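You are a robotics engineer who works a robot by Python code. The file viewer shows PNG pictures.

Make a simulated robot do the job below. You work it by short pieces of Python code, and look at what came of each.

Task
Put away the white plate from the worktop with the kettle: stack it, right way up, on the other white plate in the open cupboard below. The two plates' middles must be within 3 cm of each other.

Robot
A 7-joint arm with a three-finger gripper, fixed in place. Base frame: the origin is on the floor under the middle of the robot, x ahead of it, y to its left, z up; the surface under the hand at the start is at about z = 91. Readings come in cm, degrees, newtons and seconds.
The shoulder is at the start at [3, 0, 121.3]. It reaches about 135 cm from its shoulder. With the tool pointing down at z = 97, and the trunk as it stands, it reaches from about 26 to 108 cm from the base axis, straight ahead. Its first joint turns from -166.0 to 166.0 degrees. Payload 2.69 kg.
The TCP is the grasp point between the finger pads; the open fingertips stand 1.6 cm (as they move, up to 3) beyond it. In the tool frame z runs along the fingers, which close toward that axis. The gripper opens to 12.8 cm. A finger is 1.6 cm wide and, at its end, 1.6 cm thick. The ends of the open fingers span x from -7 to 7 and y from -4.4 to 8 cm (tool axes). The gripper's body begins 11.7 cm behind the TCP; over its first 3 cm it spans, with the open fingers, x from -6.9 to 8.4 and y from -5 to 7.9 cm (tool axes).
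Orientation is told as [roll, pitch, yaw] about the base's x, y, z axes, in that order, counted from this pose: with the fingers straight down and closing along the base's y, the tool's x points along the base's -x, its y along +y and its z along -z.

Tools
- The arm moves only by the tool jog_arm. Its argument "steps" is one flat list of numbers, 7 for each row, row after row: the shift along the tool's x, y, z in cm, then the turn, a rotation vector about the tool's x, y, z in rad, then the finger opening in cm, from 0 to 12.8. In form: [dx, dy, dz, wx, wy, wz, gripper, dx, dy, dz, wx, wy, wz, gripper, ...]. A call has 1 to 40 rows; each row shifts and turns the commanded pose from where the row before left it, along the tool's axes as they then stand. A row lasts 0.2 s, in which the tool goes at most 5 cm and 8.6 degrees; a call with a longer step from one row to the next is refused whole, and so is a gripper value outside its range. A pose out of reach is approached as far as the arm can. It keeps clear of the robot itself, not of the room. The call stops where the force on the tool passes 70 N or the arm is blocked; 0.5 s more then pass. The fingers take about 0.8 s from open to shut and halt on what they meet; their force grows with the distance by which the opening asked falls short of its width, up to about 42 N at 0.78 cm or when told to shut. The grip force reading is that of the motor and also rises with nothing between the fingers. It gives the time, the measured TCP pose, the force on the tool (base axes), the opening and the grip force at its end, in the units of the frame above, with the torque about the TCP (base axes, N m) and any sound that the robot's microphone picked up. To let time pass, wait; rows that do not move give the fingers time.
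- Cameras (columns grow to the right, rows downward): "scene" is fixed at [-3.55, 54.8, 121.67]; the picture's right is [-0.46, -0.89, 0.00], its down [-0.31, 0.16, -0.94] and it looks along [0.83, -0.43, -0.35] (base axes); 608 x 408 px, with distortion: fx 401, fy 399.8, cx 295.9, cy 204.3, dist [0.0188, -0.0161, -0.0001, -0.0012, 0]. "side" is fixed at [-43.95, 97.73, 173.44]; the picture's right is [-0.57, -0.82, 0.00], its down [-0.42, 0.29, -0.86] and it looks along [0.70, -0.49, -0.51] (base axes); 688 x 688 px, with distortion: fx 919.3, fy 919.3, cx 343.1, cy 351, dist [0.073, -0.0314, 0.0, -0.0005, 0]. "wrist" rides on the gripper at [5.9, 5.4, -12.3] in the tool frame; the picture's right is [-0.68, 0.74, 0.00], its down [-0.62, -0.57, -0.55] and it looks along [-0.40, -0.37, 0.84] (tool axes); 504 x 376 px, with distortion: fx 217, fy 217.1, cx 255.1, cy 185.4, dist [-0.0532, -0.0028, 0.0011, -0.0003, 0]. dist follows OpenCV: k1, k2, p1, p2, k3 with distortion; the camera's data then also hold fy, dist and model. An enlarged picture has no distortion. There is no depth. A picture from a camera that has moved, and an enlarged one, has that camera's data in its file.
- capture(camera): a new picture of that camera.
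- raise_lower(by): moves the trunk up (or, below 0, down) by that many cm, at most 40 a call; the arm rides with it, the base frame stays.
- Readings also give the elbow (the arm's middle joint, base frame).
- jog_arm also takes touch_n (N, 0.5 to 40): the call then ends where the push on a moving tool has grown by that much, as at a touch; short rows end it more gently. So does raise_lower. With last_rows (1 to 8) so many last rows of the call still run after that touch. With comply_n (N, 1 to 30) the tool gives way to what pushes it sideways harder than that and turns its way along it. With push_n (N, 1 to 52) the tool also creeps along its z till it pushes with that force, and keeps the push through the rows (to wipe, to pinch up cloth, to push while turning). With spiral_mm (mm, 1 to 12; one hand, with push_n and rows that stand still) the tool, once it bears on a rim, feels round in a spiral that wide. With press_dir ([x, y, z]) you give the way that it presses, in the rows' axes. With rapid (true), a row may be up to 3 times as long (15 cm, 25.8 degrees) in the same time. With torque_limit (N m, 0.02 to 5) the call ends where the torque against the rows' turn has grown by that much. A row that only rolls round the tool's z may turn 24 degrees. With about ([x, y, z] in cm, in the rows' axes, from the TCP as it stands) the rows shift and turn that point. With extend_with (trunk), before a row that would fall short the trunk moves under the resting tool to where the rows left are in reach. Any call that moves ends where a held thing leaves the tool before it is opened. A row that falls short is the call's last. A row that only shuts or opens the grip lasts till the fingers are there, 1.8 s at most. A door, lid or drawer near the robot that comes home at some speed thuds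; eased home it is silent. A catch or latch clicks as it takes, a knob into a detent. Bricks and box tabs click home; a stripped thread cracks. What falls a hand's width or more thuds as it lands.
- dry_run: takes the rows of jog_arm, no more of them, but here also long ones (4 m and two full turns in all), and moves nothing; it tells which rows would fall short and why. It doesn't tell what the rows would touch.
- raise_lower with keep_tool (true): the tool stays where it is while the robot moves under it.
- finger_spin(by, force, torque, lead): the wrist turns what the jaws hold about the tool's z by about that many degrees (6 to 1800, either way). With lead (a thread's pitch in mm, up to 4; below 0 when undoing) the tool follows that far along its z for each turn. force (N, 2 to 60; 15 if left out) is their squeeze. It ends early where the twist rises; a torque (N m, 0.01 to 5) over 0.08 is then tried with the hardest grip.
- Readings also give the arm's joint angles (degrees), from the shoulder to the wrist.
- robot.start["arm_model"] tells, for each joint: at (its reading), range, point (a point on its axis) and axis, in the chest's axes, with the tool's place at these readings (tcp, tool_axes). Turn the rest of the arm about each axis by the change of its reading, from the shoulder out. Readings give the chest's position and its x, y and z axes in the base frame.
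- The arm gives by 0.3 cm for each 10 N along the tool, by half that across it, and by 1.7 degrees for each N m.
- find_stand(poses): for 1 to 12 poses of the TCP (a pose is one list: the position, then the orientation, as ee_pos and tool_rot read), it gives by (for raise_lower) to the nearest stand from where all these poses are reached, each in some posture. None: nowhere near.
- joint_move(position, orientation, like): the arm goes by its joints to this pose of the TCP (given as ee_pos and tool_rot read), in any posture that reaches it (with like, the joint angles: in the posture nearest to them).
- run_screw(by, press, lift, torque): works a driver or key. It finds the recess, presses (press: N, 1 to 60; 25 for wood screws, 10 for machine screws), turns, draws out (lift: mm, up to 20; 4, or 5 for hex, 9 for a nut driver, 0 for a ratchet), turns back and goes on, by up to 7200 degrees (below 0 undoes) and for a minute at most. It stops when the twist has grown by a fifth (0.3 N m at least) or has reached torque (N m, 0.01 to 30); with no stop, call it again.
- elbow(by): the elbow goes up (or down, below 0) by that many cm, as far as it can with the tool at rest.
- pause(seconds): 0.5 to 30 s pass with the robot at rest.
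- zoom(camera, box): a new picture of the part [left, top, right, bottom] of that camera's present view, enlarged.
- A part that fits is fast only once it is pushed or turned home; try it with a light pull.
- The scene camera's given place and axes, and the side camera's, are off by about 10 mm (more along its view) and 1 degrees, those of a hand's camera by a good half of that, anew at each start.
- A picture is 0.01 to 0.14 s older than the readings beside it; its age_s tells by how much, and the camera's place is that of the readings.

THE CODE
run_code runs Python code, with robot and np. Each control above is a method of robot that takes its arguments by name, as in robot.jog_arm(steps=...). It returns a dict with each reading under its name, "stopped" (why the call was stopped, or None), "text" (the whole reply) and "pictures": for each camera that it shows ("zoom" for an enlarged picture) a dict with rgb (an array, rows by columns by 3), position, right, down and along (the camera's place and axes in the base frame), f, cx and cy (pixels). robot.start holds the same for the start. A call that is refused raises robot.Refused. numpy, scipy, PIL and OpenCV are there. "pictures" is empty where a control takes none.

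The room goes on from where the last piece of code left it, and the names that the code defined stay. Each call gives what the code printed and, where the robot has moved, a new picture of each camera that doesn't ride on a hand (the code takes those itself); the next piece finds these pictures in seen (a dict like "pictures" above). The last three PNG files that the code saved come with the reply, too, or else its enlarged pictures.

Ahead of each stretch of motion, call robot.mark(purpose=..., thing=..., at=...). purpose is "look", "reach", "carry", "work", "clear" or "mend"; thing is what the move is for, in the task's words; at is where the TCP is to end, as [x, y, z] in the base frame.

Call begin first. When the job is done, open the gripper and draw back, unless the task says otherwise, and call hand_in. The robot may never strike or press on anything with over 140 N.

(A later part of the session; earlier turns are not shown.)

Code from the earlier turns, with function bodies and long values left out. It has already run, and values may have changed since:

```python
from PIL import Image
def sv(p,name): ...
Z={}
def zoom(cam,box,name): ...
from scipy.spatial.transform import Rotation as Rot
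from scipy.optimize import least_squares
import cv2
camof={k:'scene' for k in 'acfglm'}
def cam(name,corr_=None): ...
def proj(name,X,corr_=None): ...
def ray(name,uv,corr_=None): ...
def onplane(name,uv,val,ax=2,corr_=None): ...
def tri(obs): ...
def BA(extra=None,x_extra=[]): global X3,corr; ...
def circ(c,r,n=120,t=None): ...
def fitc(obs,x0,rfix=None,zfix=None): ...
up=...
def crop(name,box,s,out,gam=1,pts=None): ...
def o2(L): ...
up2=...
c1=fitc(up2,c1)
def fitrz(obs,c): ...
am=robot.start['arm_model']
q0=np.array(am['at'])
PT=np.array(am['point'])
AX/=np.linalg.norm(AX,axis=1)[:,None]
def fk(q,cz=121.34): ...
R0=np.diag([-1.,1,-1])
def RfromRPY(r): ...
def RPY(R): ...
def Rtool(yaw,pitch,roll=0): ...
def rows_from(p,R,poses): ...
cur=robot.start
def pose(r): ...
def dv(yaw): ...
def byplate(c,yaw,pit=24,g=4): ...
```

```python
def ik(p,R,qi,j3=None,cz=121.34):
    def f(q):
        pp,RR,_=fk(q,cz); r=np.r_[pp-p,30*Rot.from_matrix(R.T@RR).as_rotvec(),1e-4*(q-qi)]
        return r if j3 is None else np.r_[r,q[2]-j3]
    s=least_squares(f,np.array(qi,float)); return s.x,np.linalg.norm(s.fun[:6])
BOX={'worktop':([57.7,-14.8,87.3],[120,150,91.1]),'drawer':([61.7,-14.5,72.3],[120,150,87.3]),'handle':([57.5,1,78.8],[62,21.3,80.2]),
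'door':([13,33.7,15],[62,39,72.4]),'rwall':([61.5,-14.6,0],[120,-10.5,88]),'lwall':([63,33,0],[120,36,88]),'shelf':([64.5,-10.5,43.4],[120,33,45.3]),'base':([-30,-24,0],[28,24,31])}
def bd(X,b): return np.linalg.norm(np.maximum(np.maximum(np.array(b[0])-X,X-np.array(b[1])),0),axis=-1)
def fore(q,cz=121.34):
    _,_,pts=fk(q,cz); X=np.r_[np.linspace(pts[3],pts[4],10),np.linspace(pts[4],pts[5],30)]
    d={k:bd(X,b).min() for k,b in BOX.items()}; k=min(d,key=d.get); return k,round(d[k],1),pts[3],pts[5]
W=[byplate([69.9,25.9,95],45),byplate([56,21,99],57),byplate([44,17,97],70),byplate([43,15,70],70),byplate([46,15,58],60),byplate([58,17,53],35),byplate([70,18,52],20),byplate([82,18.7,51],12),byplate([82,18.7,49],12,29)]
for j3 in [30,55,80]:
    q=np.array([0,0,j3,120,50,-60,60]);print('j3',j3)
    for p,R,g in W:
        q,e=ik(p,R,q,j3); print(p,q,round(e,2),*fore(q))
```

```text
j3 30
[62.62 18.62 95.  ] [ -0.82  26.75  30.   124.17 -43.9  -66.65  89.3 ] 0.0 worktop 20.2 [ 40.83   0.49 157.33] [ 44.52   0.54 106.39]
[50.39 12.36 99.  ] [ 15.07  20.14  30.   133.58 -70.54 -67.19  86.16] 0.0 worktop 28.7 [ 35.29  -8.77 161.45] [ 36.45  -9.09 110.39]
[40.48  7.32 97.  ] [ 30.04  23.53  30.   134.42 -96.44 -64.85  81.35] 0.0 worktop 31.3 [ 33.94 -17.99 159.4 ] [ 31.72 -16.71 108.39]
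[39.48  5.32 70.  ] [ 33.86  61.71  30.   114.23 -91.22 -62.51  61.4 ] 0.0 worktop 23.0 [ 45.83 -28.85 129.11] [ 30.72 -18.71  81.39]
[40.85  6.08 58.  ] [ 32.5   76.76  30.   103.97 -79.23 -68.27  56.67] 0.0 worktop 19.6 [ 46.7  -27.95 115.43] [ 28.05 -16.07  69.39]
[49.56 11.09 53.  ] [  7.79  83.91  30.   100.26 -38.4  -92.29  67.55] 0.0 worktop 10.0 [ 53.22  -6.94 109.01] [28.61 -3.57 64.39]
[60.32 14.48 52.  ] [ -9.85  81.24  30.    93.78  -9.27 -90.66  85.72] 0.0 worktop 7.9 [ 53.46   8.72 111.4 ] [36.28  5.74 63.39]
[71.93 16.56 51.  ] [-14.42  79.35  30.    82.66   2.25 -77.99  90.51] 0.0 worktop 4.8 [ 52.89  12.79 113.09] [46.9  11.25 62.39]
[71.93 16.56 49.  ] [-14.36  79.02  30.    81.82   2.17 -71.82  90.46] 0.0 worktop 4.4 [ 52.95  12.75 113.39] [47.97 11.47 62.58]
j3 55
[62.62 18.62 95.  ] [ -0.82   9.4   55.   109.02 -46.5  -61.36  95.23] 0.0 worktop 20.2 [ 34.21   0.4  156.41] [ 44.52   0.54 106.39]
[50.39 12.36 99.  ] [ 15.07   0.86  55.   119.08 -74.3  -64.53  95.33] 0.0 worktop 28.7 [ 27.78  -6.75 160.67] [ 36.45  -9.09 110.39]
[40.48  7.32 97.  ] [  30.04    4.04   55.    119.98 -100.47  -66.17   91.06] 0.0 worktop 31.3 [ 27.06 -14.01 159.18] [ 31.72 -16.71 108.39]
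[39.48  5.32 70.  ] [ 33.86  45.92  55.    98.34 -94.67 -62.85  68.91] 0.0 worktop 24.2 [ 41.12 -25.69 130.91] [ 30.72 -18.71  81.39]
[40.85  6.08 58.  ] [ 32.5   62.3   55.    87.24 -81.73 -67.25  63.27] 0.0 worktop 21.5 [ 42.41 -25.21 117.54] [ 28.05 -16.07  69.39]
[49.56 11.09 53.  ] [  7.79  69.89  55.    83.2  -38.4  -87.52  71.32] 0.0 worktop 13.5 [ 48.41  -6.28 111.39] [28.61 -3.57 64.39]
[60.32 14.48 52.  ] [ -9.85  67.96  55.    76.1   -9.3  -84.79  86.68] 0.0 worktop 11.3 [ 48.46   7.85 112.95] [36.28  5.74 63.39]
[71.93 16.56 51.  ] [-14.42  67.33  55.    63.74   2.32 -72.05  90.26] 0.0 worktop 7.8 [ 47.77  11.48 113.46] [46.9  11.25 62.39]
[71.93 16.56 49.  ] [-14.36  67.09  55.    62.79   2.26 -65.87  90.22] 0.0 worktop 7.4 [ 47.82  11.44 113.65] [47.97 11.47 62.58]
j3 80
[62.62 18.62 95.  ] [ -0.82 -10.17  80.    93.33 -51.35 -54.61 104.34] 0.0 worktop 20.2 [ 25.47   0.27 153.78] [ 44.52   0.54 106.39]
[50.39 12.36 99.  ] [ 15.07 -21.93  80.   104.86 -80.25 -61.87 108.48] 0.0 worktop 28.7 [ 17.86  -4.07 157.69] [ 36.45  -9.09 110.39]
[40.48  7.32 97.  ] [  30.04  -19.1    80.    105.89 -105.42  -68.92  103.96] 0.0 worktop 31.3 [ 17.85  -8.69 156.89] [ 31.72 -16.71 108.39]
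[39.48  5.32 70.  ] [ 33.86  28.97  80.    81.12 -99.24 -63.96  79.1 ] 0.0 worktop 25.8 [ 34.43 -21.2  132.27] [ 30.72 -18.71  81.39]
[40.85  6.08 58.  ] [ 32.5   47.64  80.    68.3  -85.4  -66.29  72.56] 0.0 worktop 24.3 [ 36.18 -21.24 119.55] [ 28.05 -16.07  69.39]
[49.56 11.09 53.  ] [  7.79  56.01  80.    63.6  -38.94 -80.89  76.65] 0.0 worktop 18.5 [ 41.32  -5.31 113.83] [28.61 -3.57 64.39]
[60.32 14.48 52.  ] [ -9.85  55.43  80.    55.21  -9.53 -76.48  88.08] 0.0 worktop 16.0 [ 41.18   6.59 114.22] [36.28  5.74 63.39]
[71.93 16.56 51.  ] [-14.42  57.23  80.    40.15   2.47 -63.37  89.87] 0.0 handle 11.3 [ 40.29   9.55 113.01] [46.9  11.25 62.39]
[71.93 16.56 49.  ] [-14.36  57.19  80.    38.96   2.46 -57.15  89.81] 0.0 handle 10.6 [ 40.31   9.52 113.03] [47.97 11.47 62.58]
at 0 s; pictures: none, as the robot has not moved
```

```python
YG=45;PG=24
Rg=Rtool(YG,PG)
# tool axis passes through plate mid-surface at r=8.8, z=94.25; tip plane at r=7.7 on the axis; tips ~2.9 beyond TCP
axp=np.r_[c1[:2],94.25]-8.8*dv(YG); tip=axp+Rg[:,2]*1.1/np.cos(np.radians(PG)); pg=tip-2.9*Rg[:,2]
pre=pg-13*Rg[:,2]; print(pg,pre)
qp,e=ik(pre,Rg,np.array([0,-10,70,100,-55,-56,102]),68); print(qp,e)
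for s in np.linspace(0,1,11):
    q=q0+(qp-q0)*s; p,R,pts=fk(q); print(round(s,1),p,R[:,2],pts[3],pts[5])
```

```text
[62.58 18.56 94.94] [ 54.19  10.16 100.23]
[ 13.33 -13.09  68.   112.85 -63.81 -60.04 102.03] 5.253296754591534e-07
0.0 [ 67.5   -5.56 121.76] [ 0.  0. -1.] [ 21.21  -1.61 171.  ] [ 67.49  -5.56 149.76]
0.1 [ 69.07  -9.02 117.48] [ 0.12 -0.1  -0.99] [ 21.43  -1.9  170.21] [ 65.71  -6.34 145.15]
0.2 [ 70.36 -11.5  113.86] [ 0.24 -0.16 -0.96] [ 21.6   -2.2  169.36] [ 63.57  -7.04 140.65]
0.3 [ 71.31 -12.75 110.74] [ 0.36 -0.18 -0.91] [ 21.73  -2.5  168.44] [ 61.09  -7.62 136.29]
0.4 [ 71.76 -12.62 107.97] [ 0.48 -0.16 -0.86] [ 21.82  -2.79 167.46] [ 58.29  -8.09 132.1 ]
0.5 [ 71.5  -11.09 105.49] [ 0.58 -0.09 -0.81] [ 21.85  -3.08 166.42] [ 55.19  -8.43 128.09]
0.6 [ 70.33  -8.26 103.3 ] [ 0.66  0.01 -0.75] [ 21.84  -3.37 165.32] [ 51.81  -8.63 124.29]
0.7 [ 68.06  -4.35 101.49] [ 0.71  0.15 -0.69] [ 21.78  -3.65 164.16] [ 48.18  -8.69 120.73]
0.8 [ 64.58   0.29 100.24] [ 0.72  0.32 -0.61] [ 21.67  -3.91 162.95] [ 44.33  -8.59 117.42]
0.9 [59.91  5.28 99.75] [ 0.7   0.49 -0.52] [ 21.51  -4.17 161.69] [ 40.29  -8.33 114.37]
1.0 [ 54.19  10.16 100.23] [ 0.65  0.65 -0.41] [ 21.3   -4.41 160.38] [ 36.09  -7.92 111.62]
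at 0 s; pictures: none, as the robot has not moved
```

```python
pre=np.array([54.5,10.0,103.5])
qp,e=ik(pre,Rg,qp,68)
robot.mark(purpose='reach',thing='white plate on the worktop',at=[float(x) for x in pg])
cur=robot.joint_move(position=[float(x) for x in pre],orientation=[float(x) for x in RPY(Rg)],like=[float(x) for x in qp]); print(qp,cur['text'])
def wcap(name):
    p=robot.capture(camera='wrist')['pictures']['wrist']; Z[name]=p; camof[name]='wrist'; sv(p,name+'.png')
wcap('w1')
crop('w1',(0,0,504,376),2,'w1o.png',1,[(circ(c1,c1[3]),(255,0,0)),(circ([70.05,25.85,92.3],7.55),(0,255,0))])
```

```text
Traceback (most recent call last):
  File "code13", line 5, in <module>
    cur=robot.joint_move(position=[float(x) for x in pre],orientation=[float(x) for x in RPY(Rg)],like=[float(x) for x in qp]); print(qp,cur['text'])
Refused: it found no way there; nothing moved
at 0 s; pictures: scene, side
```

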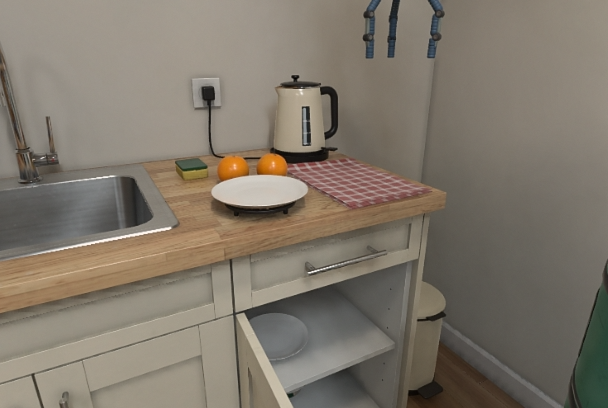

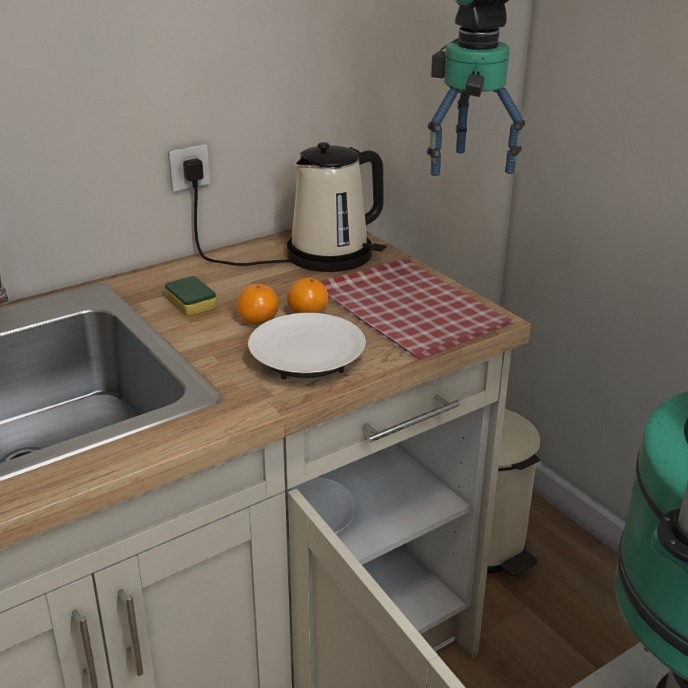

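```python
print(qp)
later=[(pg,Rg,4),byplate([69,25.5,99],45),byplate([56,20,99],52),byplate([44.5,14,97],60),byplate([44.5,14,70],60),byplate([46,14,58],58),byplate([58,16,53],35),byplate([70,18,52],18),byplate([82,18.7,51],10),byplate([82,18.7,49],10,29)]
for j3 in [30,50,68]:
    qq,e=ik(pre,Rg,qp,j3)
    W=[(*fk(q0+(qq-q0)*s)[:2],4) for s in np.linspace(0,1,21)[1:]]
    r=robot.dry_run(steps=rows_from(*pose(cur),W+later)); print(j3,qq,r['text'])
```

```text
[ 13.47 -18.85  68.   113.41 -66.8  -57.91 107.55]
30 [ 13.47  12.52  30.   135.21 -59.36 -64.82  92.14] every row is in reach
50 [ 13.47  -2.96  50.   123.71 -62.45 -61.43  98.97] every row is in reach
68 [ 13.47 -18.85  68.   113.41 -66.8  -57.91 107.55] every row is in reach
at 0 s; pictures: scene, side
```

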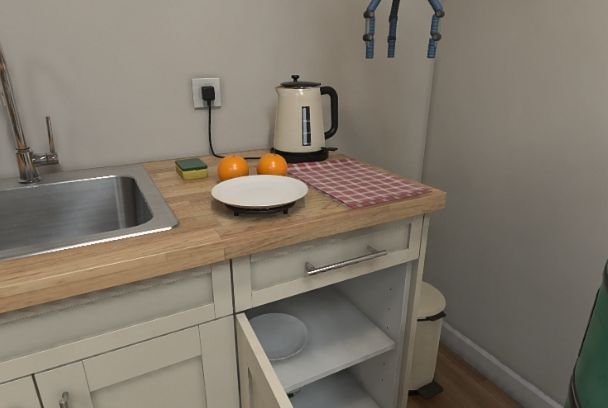

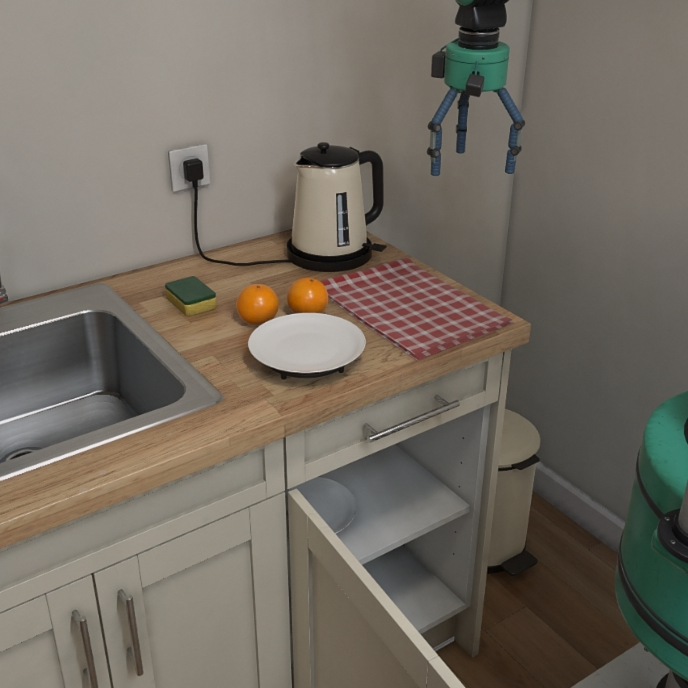

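```python
from scipy.optimize import minimize
pre=pg-7.5*Rg[:,2]
qq,e=ik(pre,Rg,qp,38); print(pre,qq)
def qpath(b,S): return [q0+(qq-q0)*s+4*s*(1-s)*np.r_[b[0],b[1],0,b[2],b[3],b[4],b[5]] for s in S]
def cost(b):
    Q=qpath(b,np.linspace(0,1,13)); F=[fk(q) for q in Q]; X=np.array([f[0] for f in F])
    rr=sum(Rot.from_matrix(F[i][1].T@F[i+1][1]).magnitude()**2 for i in range(12))
    return (np.diff(X,axis=0)**2).sum()+100*rr+0.03*(b**2).sum()
b=minimize(cost,np.zeros(6)).x; print(b)
def ease(n,a=.25):
    t=(np.arange(n)+.5)/n; v=np.minimum(1,np.minimum(t,1-t)/a); return np.cumsum(v)/v.sum()
S=ease(20); Q=qpath(b,S)
W=[(*fk(q)[:2],float(np.interp(s,[0,.15,.8,1],[12.8,12.8,3.6,3.6]))) for q,s in zip(Q,S)]
for q,w in zip(Q,W): print(w[0],round(w[2],1),q)
st=rows_from(*pose(cur),W); A=np.reshape(st,(-1,7)); print(np.linalg.norm(A[:,:3],axis=1).max(),np.degrees(np.linalg.norm(A[:,3:6],axis=1).max()))
print(robot.dry_run(steps=rows_from(*pose(cur),W+later))['text'])
```

```text
[57.74 13.72 97.99] [  6.69  16.25  38.   126.01 -51.59 -66.16  89.77]
[ -8.65 -14.31  11.88   3.87  -0.35   3.42]
[ 67.42  -5.41 121.55] 12.8 [ 4.65  2.4  25.79 91.78 -0.24 59.52 -4.15]
[ 67.18  -4.97 120.94] 12.8 [ 4.02  1.57 26.04 93.39 -0.97 56.96 -1.99]
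[ 66.82  -4.3  119.91] 12.8 [ 3.03  0.28 26.45 96.   -2.22 52.7   1.58]
[ 66.38  -3.45 118.5 ] 12.8 [ 1.77 -1.32 27.02 99.47 -4.03 46.74  6.53]
[ 65.92  -2.45 116.73] 12.6 [  0.37  -3.    27.76 103.63  -6.45  39.08  12.8 ]
[ 65.53  -1.38 114.84] 11.6 [ -0.89  -4.39  28.58 107.84  -9.27  30.59  19.66]
[ 65.23  -0.28 113.03] 10.7 [ -1.85  -5.26  29.4  111.64 -12.22  22.11  26.39]
[ 64.98   0.9  111.31] 9.7 [ -2.5   -5.63  30.22 115.02 -15.32  13.65  33.  ]
[ 64.72   2.2  109.66] 8.8 [ -2.84  -5.49  31.04 117.97 -18.55   5.19  39.5 ]
[ 64.4    3.61 108.06] 7.8 [ -2.87  -4.84  31.86 120.5  -21.92  -3.25  45.87]
[ 63.98   5.14 106.51] 6.9 [ -2.6   -3.68  32.67 122.61 -25.43 -11.68  52.11]
[ 63.43   6.74 105.  ] 6.0 [ -2.01  -2.01  33.49 124.29 -29.08 -20.1   58.24]
[ 62.72   8.36 103.53] 5.0 [ -1.12   0.16  34.31 125.56 -32.86 -28.5   64.25]
[ 61.85   9.92 102.13] 4.1 [  0.07   2.85  35.13 126.4  -36.78 -36.89  70.13]
[ 60.83  11.35 100.81] 3.6 [  1.58   6.04  35.95 126.82 -40.84 -45.27  75.89]
[59.79 12.45 99.71] 3.6 [  3.2    9.35  36.69 126.83 -44.61 -52.8   80.98]
[58.92 13.13 98.92] 3.6 [  4.63  12.21  37.26 126.61 -47.62 -58.65  84.86]
[58.27 13.5  98.39] 3.6 [  5.74  14.41  37.67 126.32 -49.82 -62.82  87.6 ]
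[57.87 13.67 98.09] 3.6 [  6.44  15.79  37.92 126.1  -51.15 -65.33  89.23]
[57.74 13.72 97.99] 3.6 [  6.69  16.25  38.   126.01 -51.59 -66.16  89.77]
2.2933381762364955 8.047646395086774
would fall short: row 28, 29, 30 (row 28: joint 3, 5 at its end (1 is at the shoulder); short by 3.5 cm and 5.0 degrees; another posture of the arm reaches the last pose; with extend_with the robot looks for a place from which the rows are in reach)
at 0 s; pictures: scene, side
```

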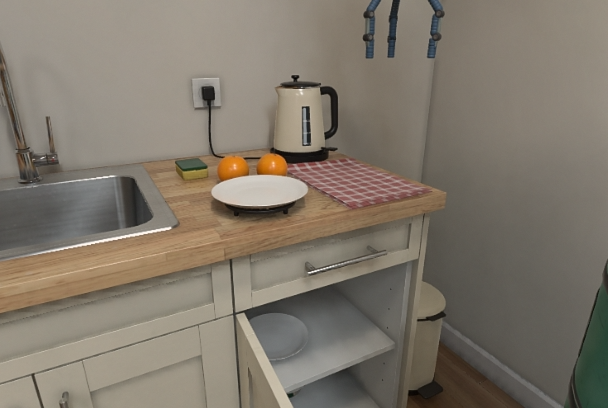

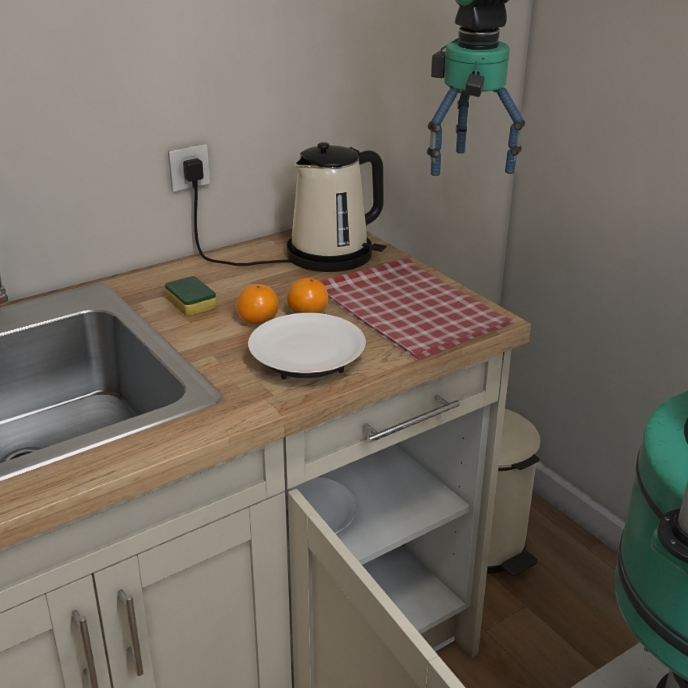

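```python
def qpath(b,S,s0=.56):
    out=[]
    for s in S:
        q=q0+(qq-q0)*s+4*s*(1-s)*np.r_[b[0],b[1],0,b[2],0,-8,b[3]]
        q[0]+=b[4]*np.sin(2*np.pi*s); q[6]+=b[5]*np.sin(2*np.pi*s)
        u=max(0,(s-s0)/(1-s0)); q[4]=qq[4]*(u*u/(u+.25))*1.25
        out.append(q)
    return out
b=minimize(cost,np.zeros(6)).x; print(b)
SS=np.linspace(0,1,201); F=[fk(q) for q in qpath(b,SS)]
L=np.r_[0,np.cumsum([max(np.linalg.norm(F[i+1][0]-F[i][0])/4,np.degrees(Rot.from_matrix(F[i][1].T@F[i+1][1]).magnitude())/8) for i in range(200)])]; print(L[-1])
for n in [22,24,27]:
    S=np.interp(ease(n,.2)*L[-1],L,SS); Q=qpath(b,S)
    W=[(*fk(q)[:2],float(np.interp(s,[0,.15,.8,1],[12.8,12.8,3.6,3.6]))) for q,s in zip(Q,S)]
    st=rows_from(*pose(cur),W); A=np.reshape(st,(-1,7)); print(np.linalg.norm(A[:,:3],axis=1).max(),np.degrees(np.linalg.norm(A[:,3:6],axis=1).max()))
    print(robot.dry_run(steps=rows_from(*pose(cur),W+later))['text'])
    if n==22:
        W22=W
        for q,w in zip(Q,W): print(w[0],round(w[2],1),q)
```

```text
[ -9.9  -14.01  14.57  -1.28   2.69  -0.71]
13.67930100221094
2.354987643262059 6.203932973835909
every row is in reach
[ 67.46  -5.41 121.51] 12.8 [ 4.74  2.43 25.79 91.8  -0.   59.4  -4.35]
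[ 67.34  -4.99 120.77] 12.8 [ 4.38  1.68 26.01 93.47 -0.   56.51 -2.78]
[ 67.13  -4.34 119.58] 12.8 [ 3.82  0.52 26.39 96.18 -0.   51.73 -0.16]
[ 66.83  -3.51 117.99] 12.8 [ 3.1  -0.94 26.92 99.8  -0.   45.12  3.56]
[ 66.46  -2.52 116.13] 12.8 [  2.22  -2.49  27.59 104.08  -0.    36.92   8.34]
[ 66.09  -1.51 114.41] 12.0 [  1.32  -3.72  28.26 108.05  -0.    28.82  13.27]
[ 65.72  -0.43 112.85] 11.2 [  0.34  -4.61  28.95 111.71  -0.    20.81  18.38]
[ 65.36   0.75 111.44] 10.4 [ -0.74  -5.17  29.64 115.05  -0.    12.9   23.68]
[ 65.     1.97 110.17] 9.6 [ -1.88  -5.36  30.35 118.04  -0.     5.13  29.13]
[ 64.67   3.17 109.04] 8.8 [ -2.99  -5.19  31.05 120.65  -0.    -2.44  34.69]
[ 64.37   4.22 108.02] 8.0 [ -3.99  -4.66  31.74 122.88  -0.    -9.76  40.28]
[ 64.14   5.01 107.1 ] 7.2 [ -4.73  -3.78  32.43 124.7   -0.   -16.79  45.85]
[ 63.92   6.04 106.03] 6.2 [ -5.17  -2.2   33.29 126.46  -2.81 -25.2   52.74]
[ 63.52   7.98 104.75] 5.1 [ -4.8    0.2   34.24 127.75 -10.77 -34.22  60.38]
[ 62.88   9.82 103.49] 4.2 [ -3.65   2.79  35.06 128.3  -18.96 -41.67  66.87]
[ 62.02  11.29 102.24] 3.6 [ -1.94   5.51  35.78 128.36 -26.68 -48.03  72.55]
[ 61.02  12.37 101.01] 3.6 [  0.11   8.29  36.43 128.06 -33.87 -53.58  77.63]
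[59.91 13.1  99.86] 3.6 [  2.38  11.1   37.03 127.51 -40.54 -58.48  82.25]
[58.98 13.46 99.01] 3.6 [  4.25  13.35  37.47 126.92 -45.53 -62.01  85.66]
[58.3  13.63 98.43] 3.6 [  5.6   14.96  37.77 126.44 -48.95 -64.37  87.97]
[57.88 13.7  98.1 ] 3.6 [  6.41  15.93  37.94 126.12 -50.94 -65.72  89.33]
[57.74 13.72 97.99] 3.6 [  6.69  16.25  38.   126.01 -51.59 -66.16  89.77]
2.165049610897619 5.6963522754860305
every row is in reach
1.920686806366096 5.058975426469973
every row is in reach
at 0 s; pictures: scene, side
```

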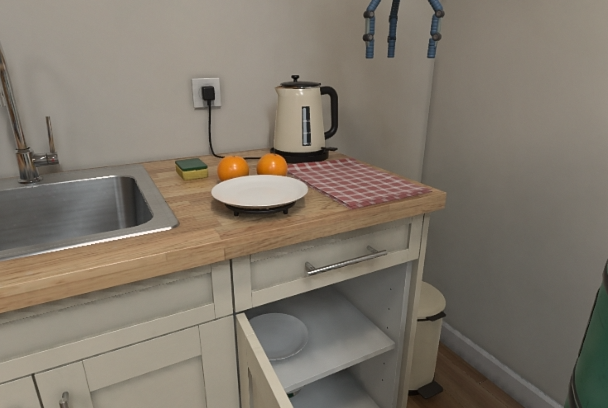

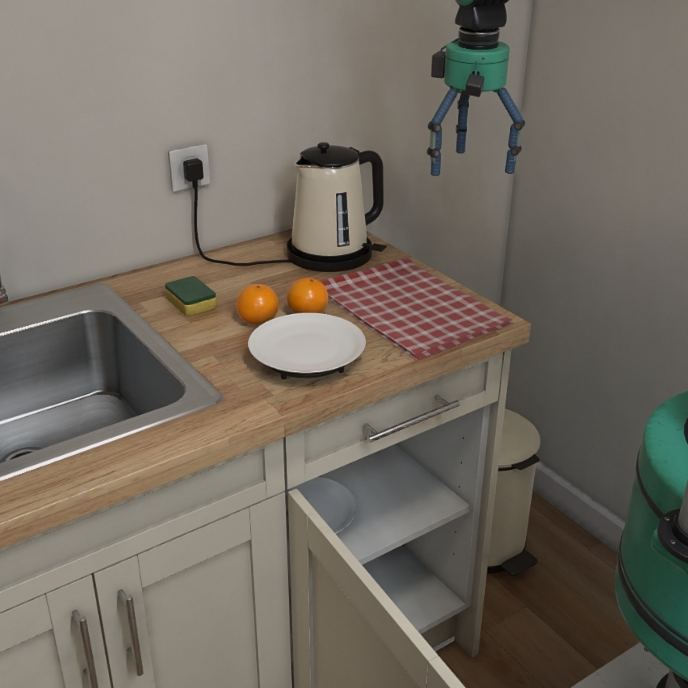

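```python
robot.mark(purpose='reach',thing='white plate on the worktop',at=[float(x) for x in pg])
cur=robot.jog_arm(steps=rows_from(*pose(cur),W22)); print(cur['text']); cmd=(W22[-1][0],W22[-1][1])
def wcap(name):
    p=robot.capture(camera='wrist')['pictures']['wrist']; Z[name]=p; camof[name]='wrist'
wcap('w1')
crop('w1',(0,0,504,376),2,'w1o.png',1,[(circ(c1,c1[3]),(255,0,0)),(circ([70.05,25.85,92.3],7.55),(0,255,0))])
zoom('scene',[250,140,400,240],'q'); camof['q']='scene'
zoom('side',[310,270,470,430],'r'); camof['r']='side'
```

```text
t: 5.0
ee_pos: [57.95, 13.64, 98.05]
tool_rot: [66.1, 0.1, -44.8]
ft_force: [0.1, -0.5, -0.7]
ft_torque: [0.0, -0.02, -0.01]
opening: 3.58
finger_force: 0.0
joint angles: [6.9, 0.1, 58.6, 113.8, -55.0, -61.6, 96.8]
elbow: [28.8, -3.3, 159.28]
joints allow a turn about the tool's z of: [80.0, -280.0]
trunk travel left (down, up): [-16.0, 19.0]
chest position: [-0.06, -0.06, 121.34]
chest axes: [[1.0, 0.0, -0.0002], [0.0, 1.0, 0.0001], [0.0002, -0.0001, 1.0]]
q {'position': array([ -3.55,  54.8 , 121.67]), 'right': array([-0.46, -0.89,  0.  ]), 'down': array([-0.31,  0.16, -0.94]), 'along': array([ 0.83, -0.43, -0.35]), 'f': 1625.6, 'cx': 186.0, 'cy': 262.8, 'age_s': 0.113} (410, 608, 3)
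r {'position': array([-43.95,  97.73, 173.44]), 'right': array([-0.57, -0.82,  0.  ]), 'down': array([-0.42,  0.29, -0.86]), 'along': array([ 0.7 , -0.49, -0.51]), 'f': 3955.6, 'cx': 142.4, 'cy': 348.2, 'age_s': 0.104} (688, 688, 3)
at 5 s; pictures: scene, side, w1o.png, q.png, r.png
```

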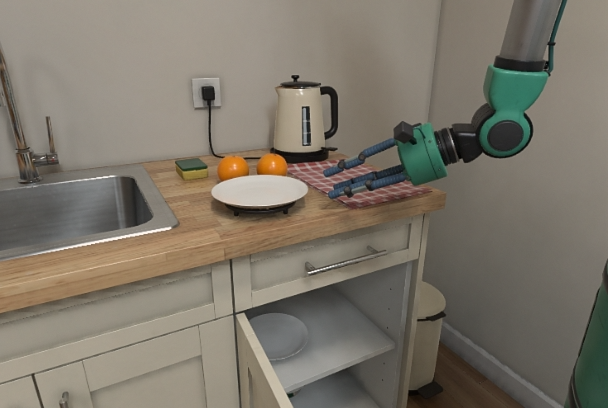

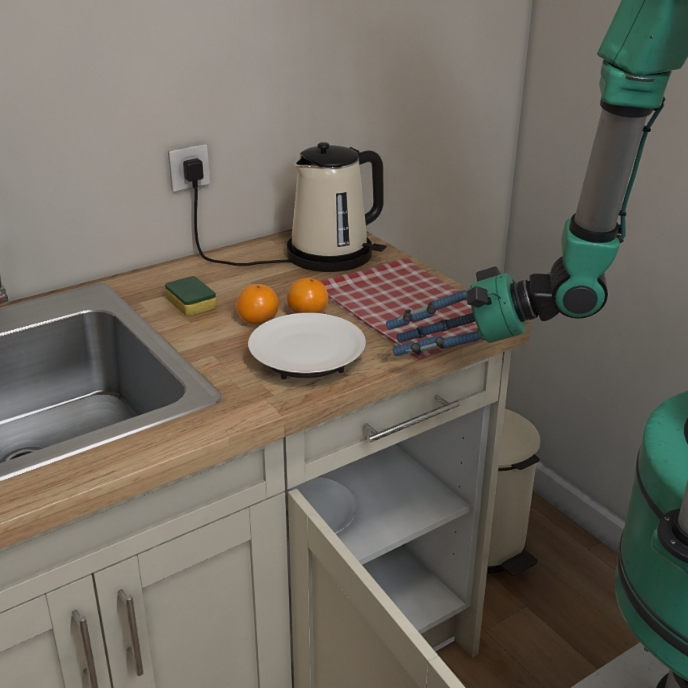

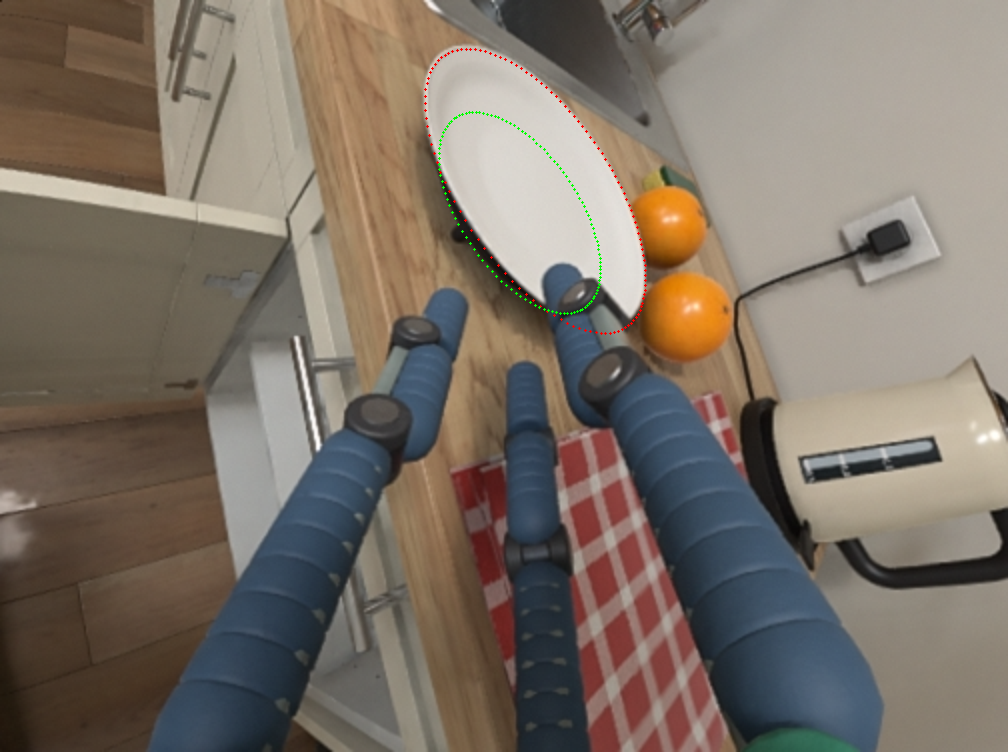

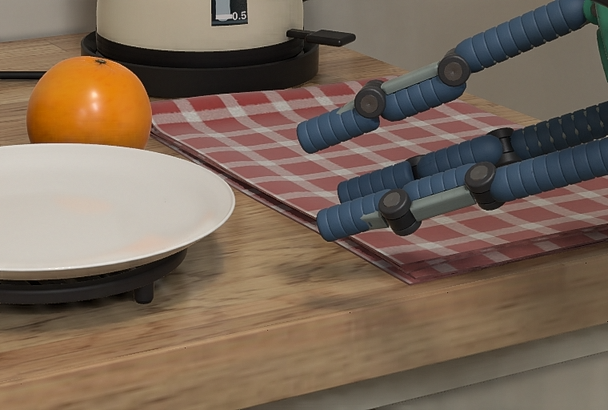

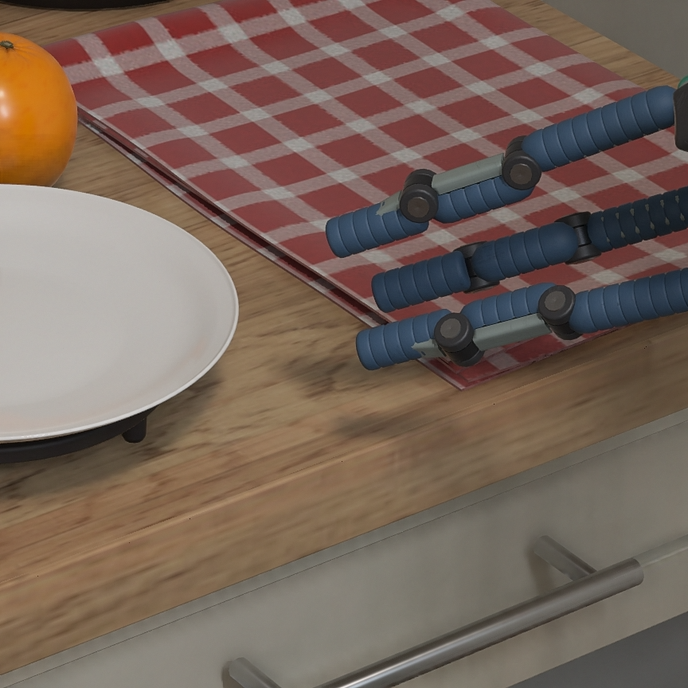

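```python
p,R=pose(cur)
for o in [dict(q=(303,138),r=(333,238)),dict(q=(323,226),r=(363,350)),dict(q=(342,197),r=(379,294))]:
    X=tri(o); print(X,R.T@(X-p))
def tips(p,R,g,zt):
    r=g/2+.8; out=[]
    for a in np.radians([90,210,330]):
        t=np.linspace(0,2*np.pi,20); out.append(np.c_[r*np.cos(a)+.8*np.cos(t),r*np.sin(a)+.8*np.sin(t),np.full(20,zt)])
    return np.concatenate(out)@R.T+p
crop('q',(100,80,440,320),3,'o1.png',1,[(tips(p,R,3.58,3.0),(255,0,0)),(circ(c1,c1[3]),(255,0,0))])
zoom('wrist',[190,10,380,200],'s'); camof['s']='wrist'
crop('s',(0,0,504,376),2,'o2.png',1,[(tips(p,R,3.58,3.0),(255,0,0)),(circ(c1,c1[3]),(255,0,0))])
```

```text
[60.45 16.19 99.26] [0.03 2.55 2.77]
[57.86 16.56 95.68] [ 2.12 -1.36  2.8 ]
[60.7  13.66 95.83] [-1.94 -1.23  2.69]
s {'position': array([ 47.31,  11.4 , 107.94]), 'right': array([ 0.69, -0.27,  0.67]), 'down': array([-0.08, -0.95, -0.29]), 'along': array([ 0.72,  0.15, -0.68]), 'f': 402.7, 'cx': 191.1, 'cy': 348.9, 'age_s': 0.113} (376, 504, 3)
at 5 s; pictures: o1.png, s.png, o2.png
```

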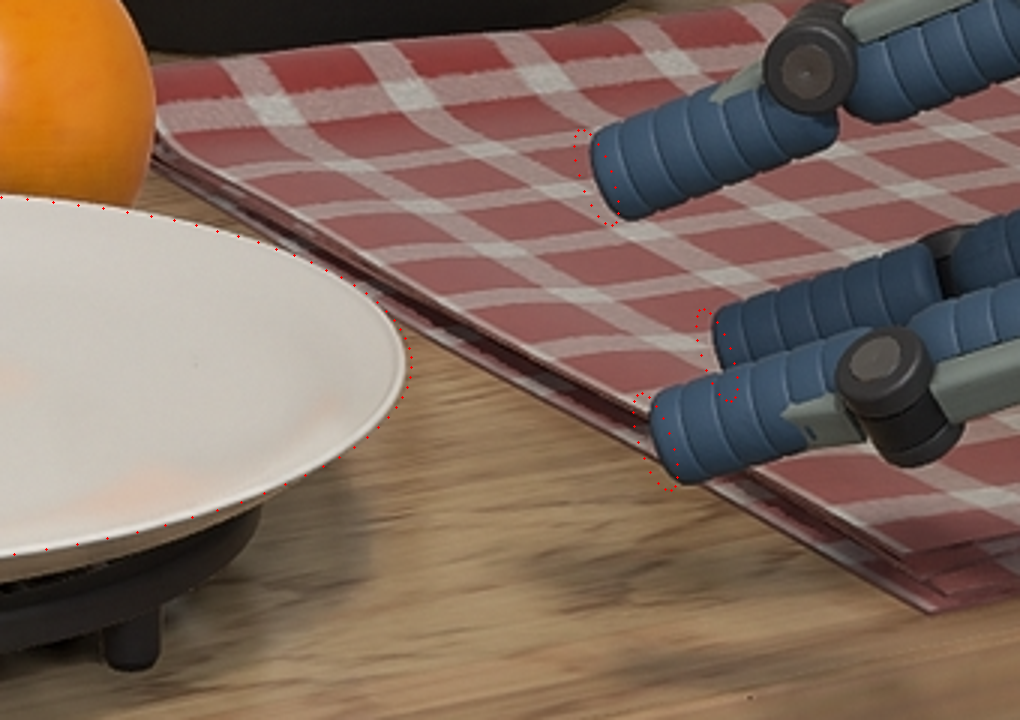

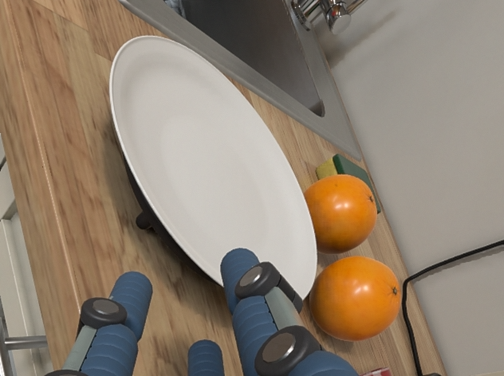

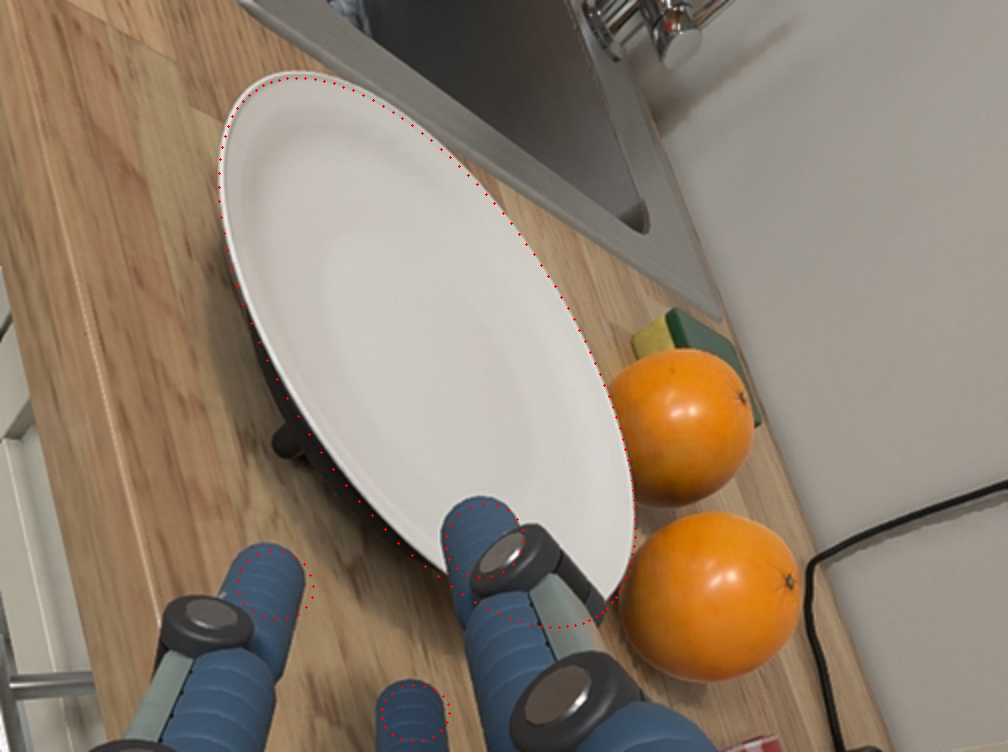

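```python
cc=np.array([69.9,25.95])
axp=np.r_[cc,93.78]-8.55*dv(YG); tip=axp+Rg[:,2]*(8.55-7.55)/np.cos(np.radians(PG)); pg=tip-2.8*Rg[:,2]; print(pg)
p,R=pose(cur)
d=pg-p; dz=(d@Rg[:,2])*Rg[:,2]; dl=d-dz
W=[(p+dz*s+dl*min(1,s/.5),Rg,3.0) for s in ease(10,.3)]
robot.mark(purpose='reach',thing='white plate on the worktop',at=[float(x) for x in pg])
cur=robot.jog_arm(steps=rows_from(p,R,W),touch_n=3); print(cur['text'])
p,R=pose(cur)
zoom('scene',[235,150,345,225],'t'); camof['t']='scene'
zoom('side',[280,290,400,410],'u'); camof['u']='side'
zoom('wrist',[180,80,340,240],'v'); camof['v']='wrist'
```

```text
[62.75 18.8  94.47]
t: 8.8
ee_pos: [62.64, 18.85, 94.41]
tool_rot: [66.0, 0.2, -45.4]
ft_force: [-0.1, 1.1, -0.1]
ft_torque: [-0.01, 0.02, 0.02]
opening: 2.96
finger_force: 0.2
joint angles: [-1.2, 6.4, 59.8, 106.1, -46.2, -60.6, 96.2]
elbow: [33.1, 0.83, 155.77]
joints allow a turn about the tool's z of: [80.0, -280.0]
trunk travel left (down, up): [-16.0, 19.0]
chest position: [-0.06, -0.06, 121.34]
chest axes: [[1.0, 0.0, -0.0002], [0.0, 1.0, 0.0], [0.0002, 0.0, 1.0]]
t {'position': array([ -3.55,  54.8 , 121.67]), 'right': array([-0.46, -0.89,  0.  ]), 'down': array([-0.31,  0.16, -0.94]), 'along': array([ 0.83, -0.43, -0.35]), 'f': 2181.8, 'cx': 335.8, 'cy': 296.3, 'age_s': 0.098} (410, 608, 3)
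u {'position': array([-43.95,  97.73, 173.44]), 'right': array([-0.57, -0.82,  0.  ]), 'down': array([-0.42,  0.29, -0.86]), 'along': array([ 0.7 , -0.49, -0.51]), 'f': 5273.2, 'cx': 361.7, 'cy': 349.7, 'age_s': 0.09} (688, 688, 3)
v {'position': array([ 52.14,  16.77, 104.34]), 'right': array([ 0.69, -0.27,  0.67]), 'down': array([-0.09, -0.95, -0.29]), 'along': array([ 0.72,  0.14, -0.68]), 'f': 500.7, 'cx': 239.9, 'cy': 249.1, 'age_s': 0.098} (376, 504, 3)
at 9 s; pictures: scene, side, t.png, u.png, v.png
```

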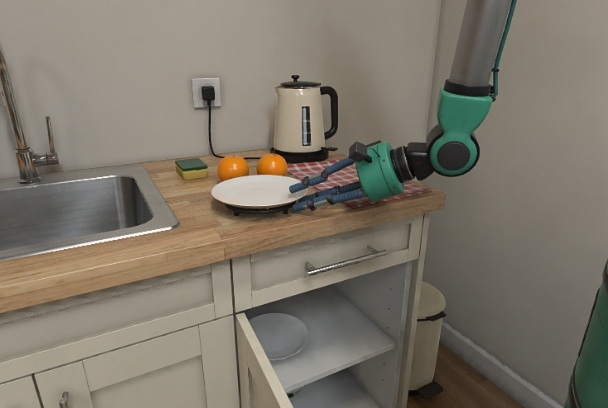

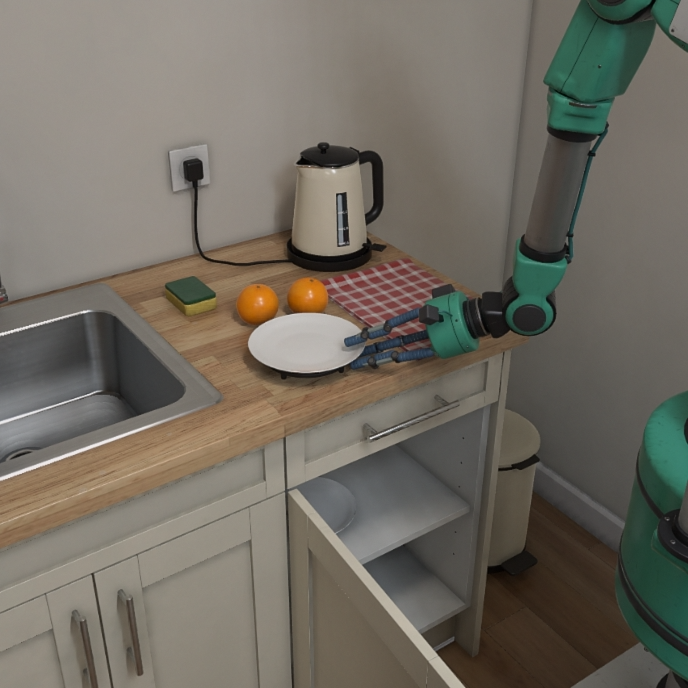

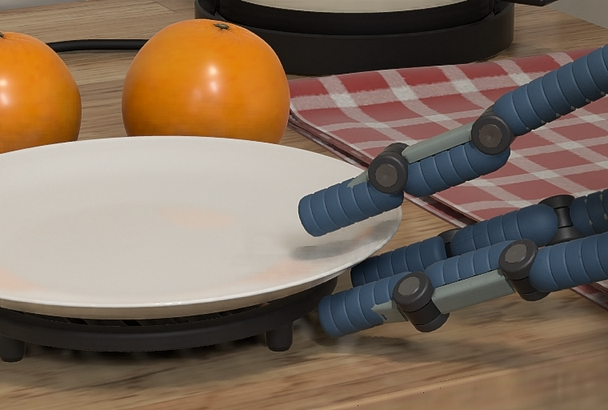

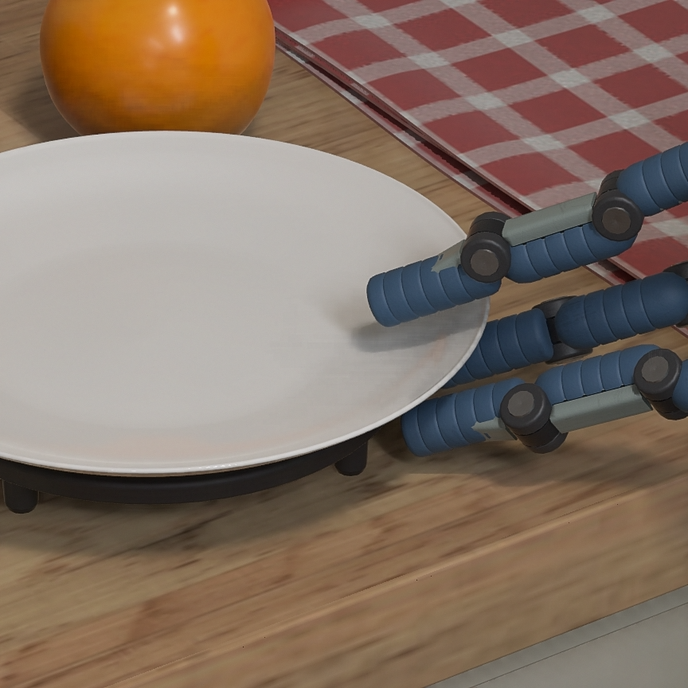

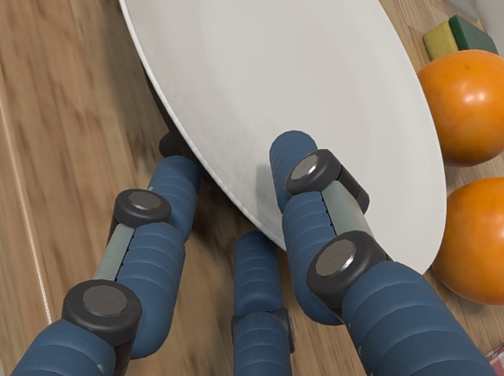

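```python
for o in [dict(t=(305,217),u=(375,302)),dict(t=(325,317),u=(410,436))]:
    X=tri(o); print(X,R.T@(X-p),'along',(np.r_[c1[:2],0]-X)@dv(YG),'r triv',np.linalg.norm(X[:2]-[70.07,25.85]))
T=tips(p,R,2.96,2.72)[20:]; rr=np.linalg.norm(T[:,:2]-[70.07,25.85],axis=1); print(rr.min(),T[rr.argmin()])
T=tips(p,R,1.2,2.5)[20:]; rr=np.linalg.norm(T[:,:2]-c1[:2],axis=1); print(rr.min(),T[rr.argmin()])
crop('t',(200,170,460,380),4,'o1.png',.7,[(tips(p,R,2.96,2.72),(255,0,0)),(circ([70.07,25.85,92.21],7.55,240),(0,255,0)),(circ([70.07,25.85,93.0],7.55,240),(0,255,0))])
```

```text
[65.13 21.34 95.38] [0.03 2.31 2.82] along 6.589214188397201 r triv 6.6950446888622155
[62.27 22.02 92.5 ] [ 2.51 -0.96  2.57] along 8.126312756913682 r triv 8.691879423871166
8.017750963147067 [65.35 19.37 92.87]
7.845013607812115 [65.   19.75 93.46]
at 9 s; pictures: o1.png
```

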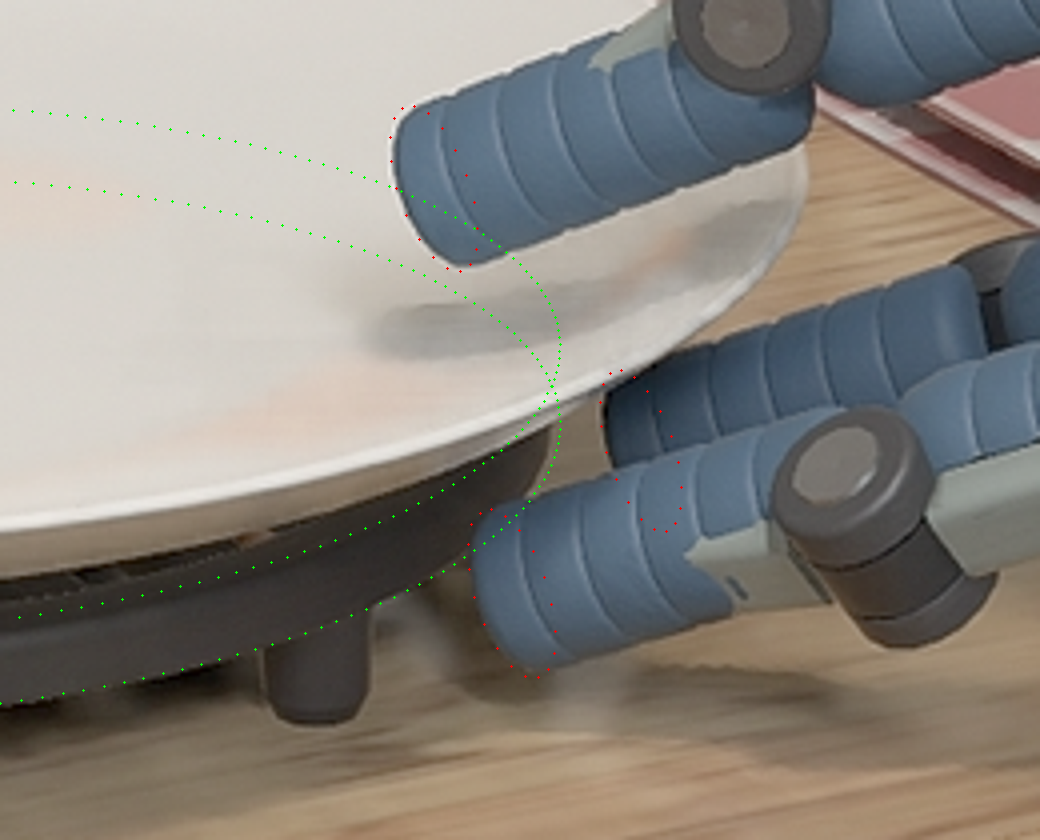

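```python
cur=robot.jog_arm(steps=[0,.03,.2,0,0,0,2.4, 0,.03,.15,0,0,0,1.8, 0,0,0,0,0,0,0, 0,0,0,0,0,0,0, 0,0,0,0,0,0,0]); print(cur['text'])
p,R=pose(cur)
def zq(cam_,box,name):
    p_=robot.zoom(camera=cam_,box=box)['pictures']['zoom']; Z[name]=p_; camof[name]=cam_
zq('scene',[200,140,345,235],'t2'); zq('wrist',[170,10,400,240],'v2')
crop('t2',(0,0,608,410),2,'o1.png',1,[(circ(c1,c1[3]),(255,0,0))])
crop('v2',(0,0,504,376),2,'o2.png',1,[(circ(c1,c1[3]),(255,0,0))])
```

```text
t: 10.2
ee_pos: [62.9, 19.13, 94.37]
tool_rot: [66.9, -0.1, -45.4]
ft_force: [1.0, 0.7, 2.6]
mean force: [0.13, 0.88, 1.96]
ft_torque: [0.36, -0.42, 0.0]
opening: 1.1
finger_force: 41.3
joint angles: [-1.4, 6.9, 60.1, 105.4, -45.7, -61.5, 95.8]
elbow: [33.41, 0.78, 155.46]
joints allow a turn about the tool's z of: [80.0, -280.0]
trunk travel left (down, up): [-16.0, 19.0]
chest position: [-0.08, -0.05, 121.34]
chest axes: [[1.0, 0.0, 0.0], [0.0, 1.0, 0.0], [0.0, 0.0, 1.0]]
at 10 s; pictures: scene, side, o1.png, o2.png
```

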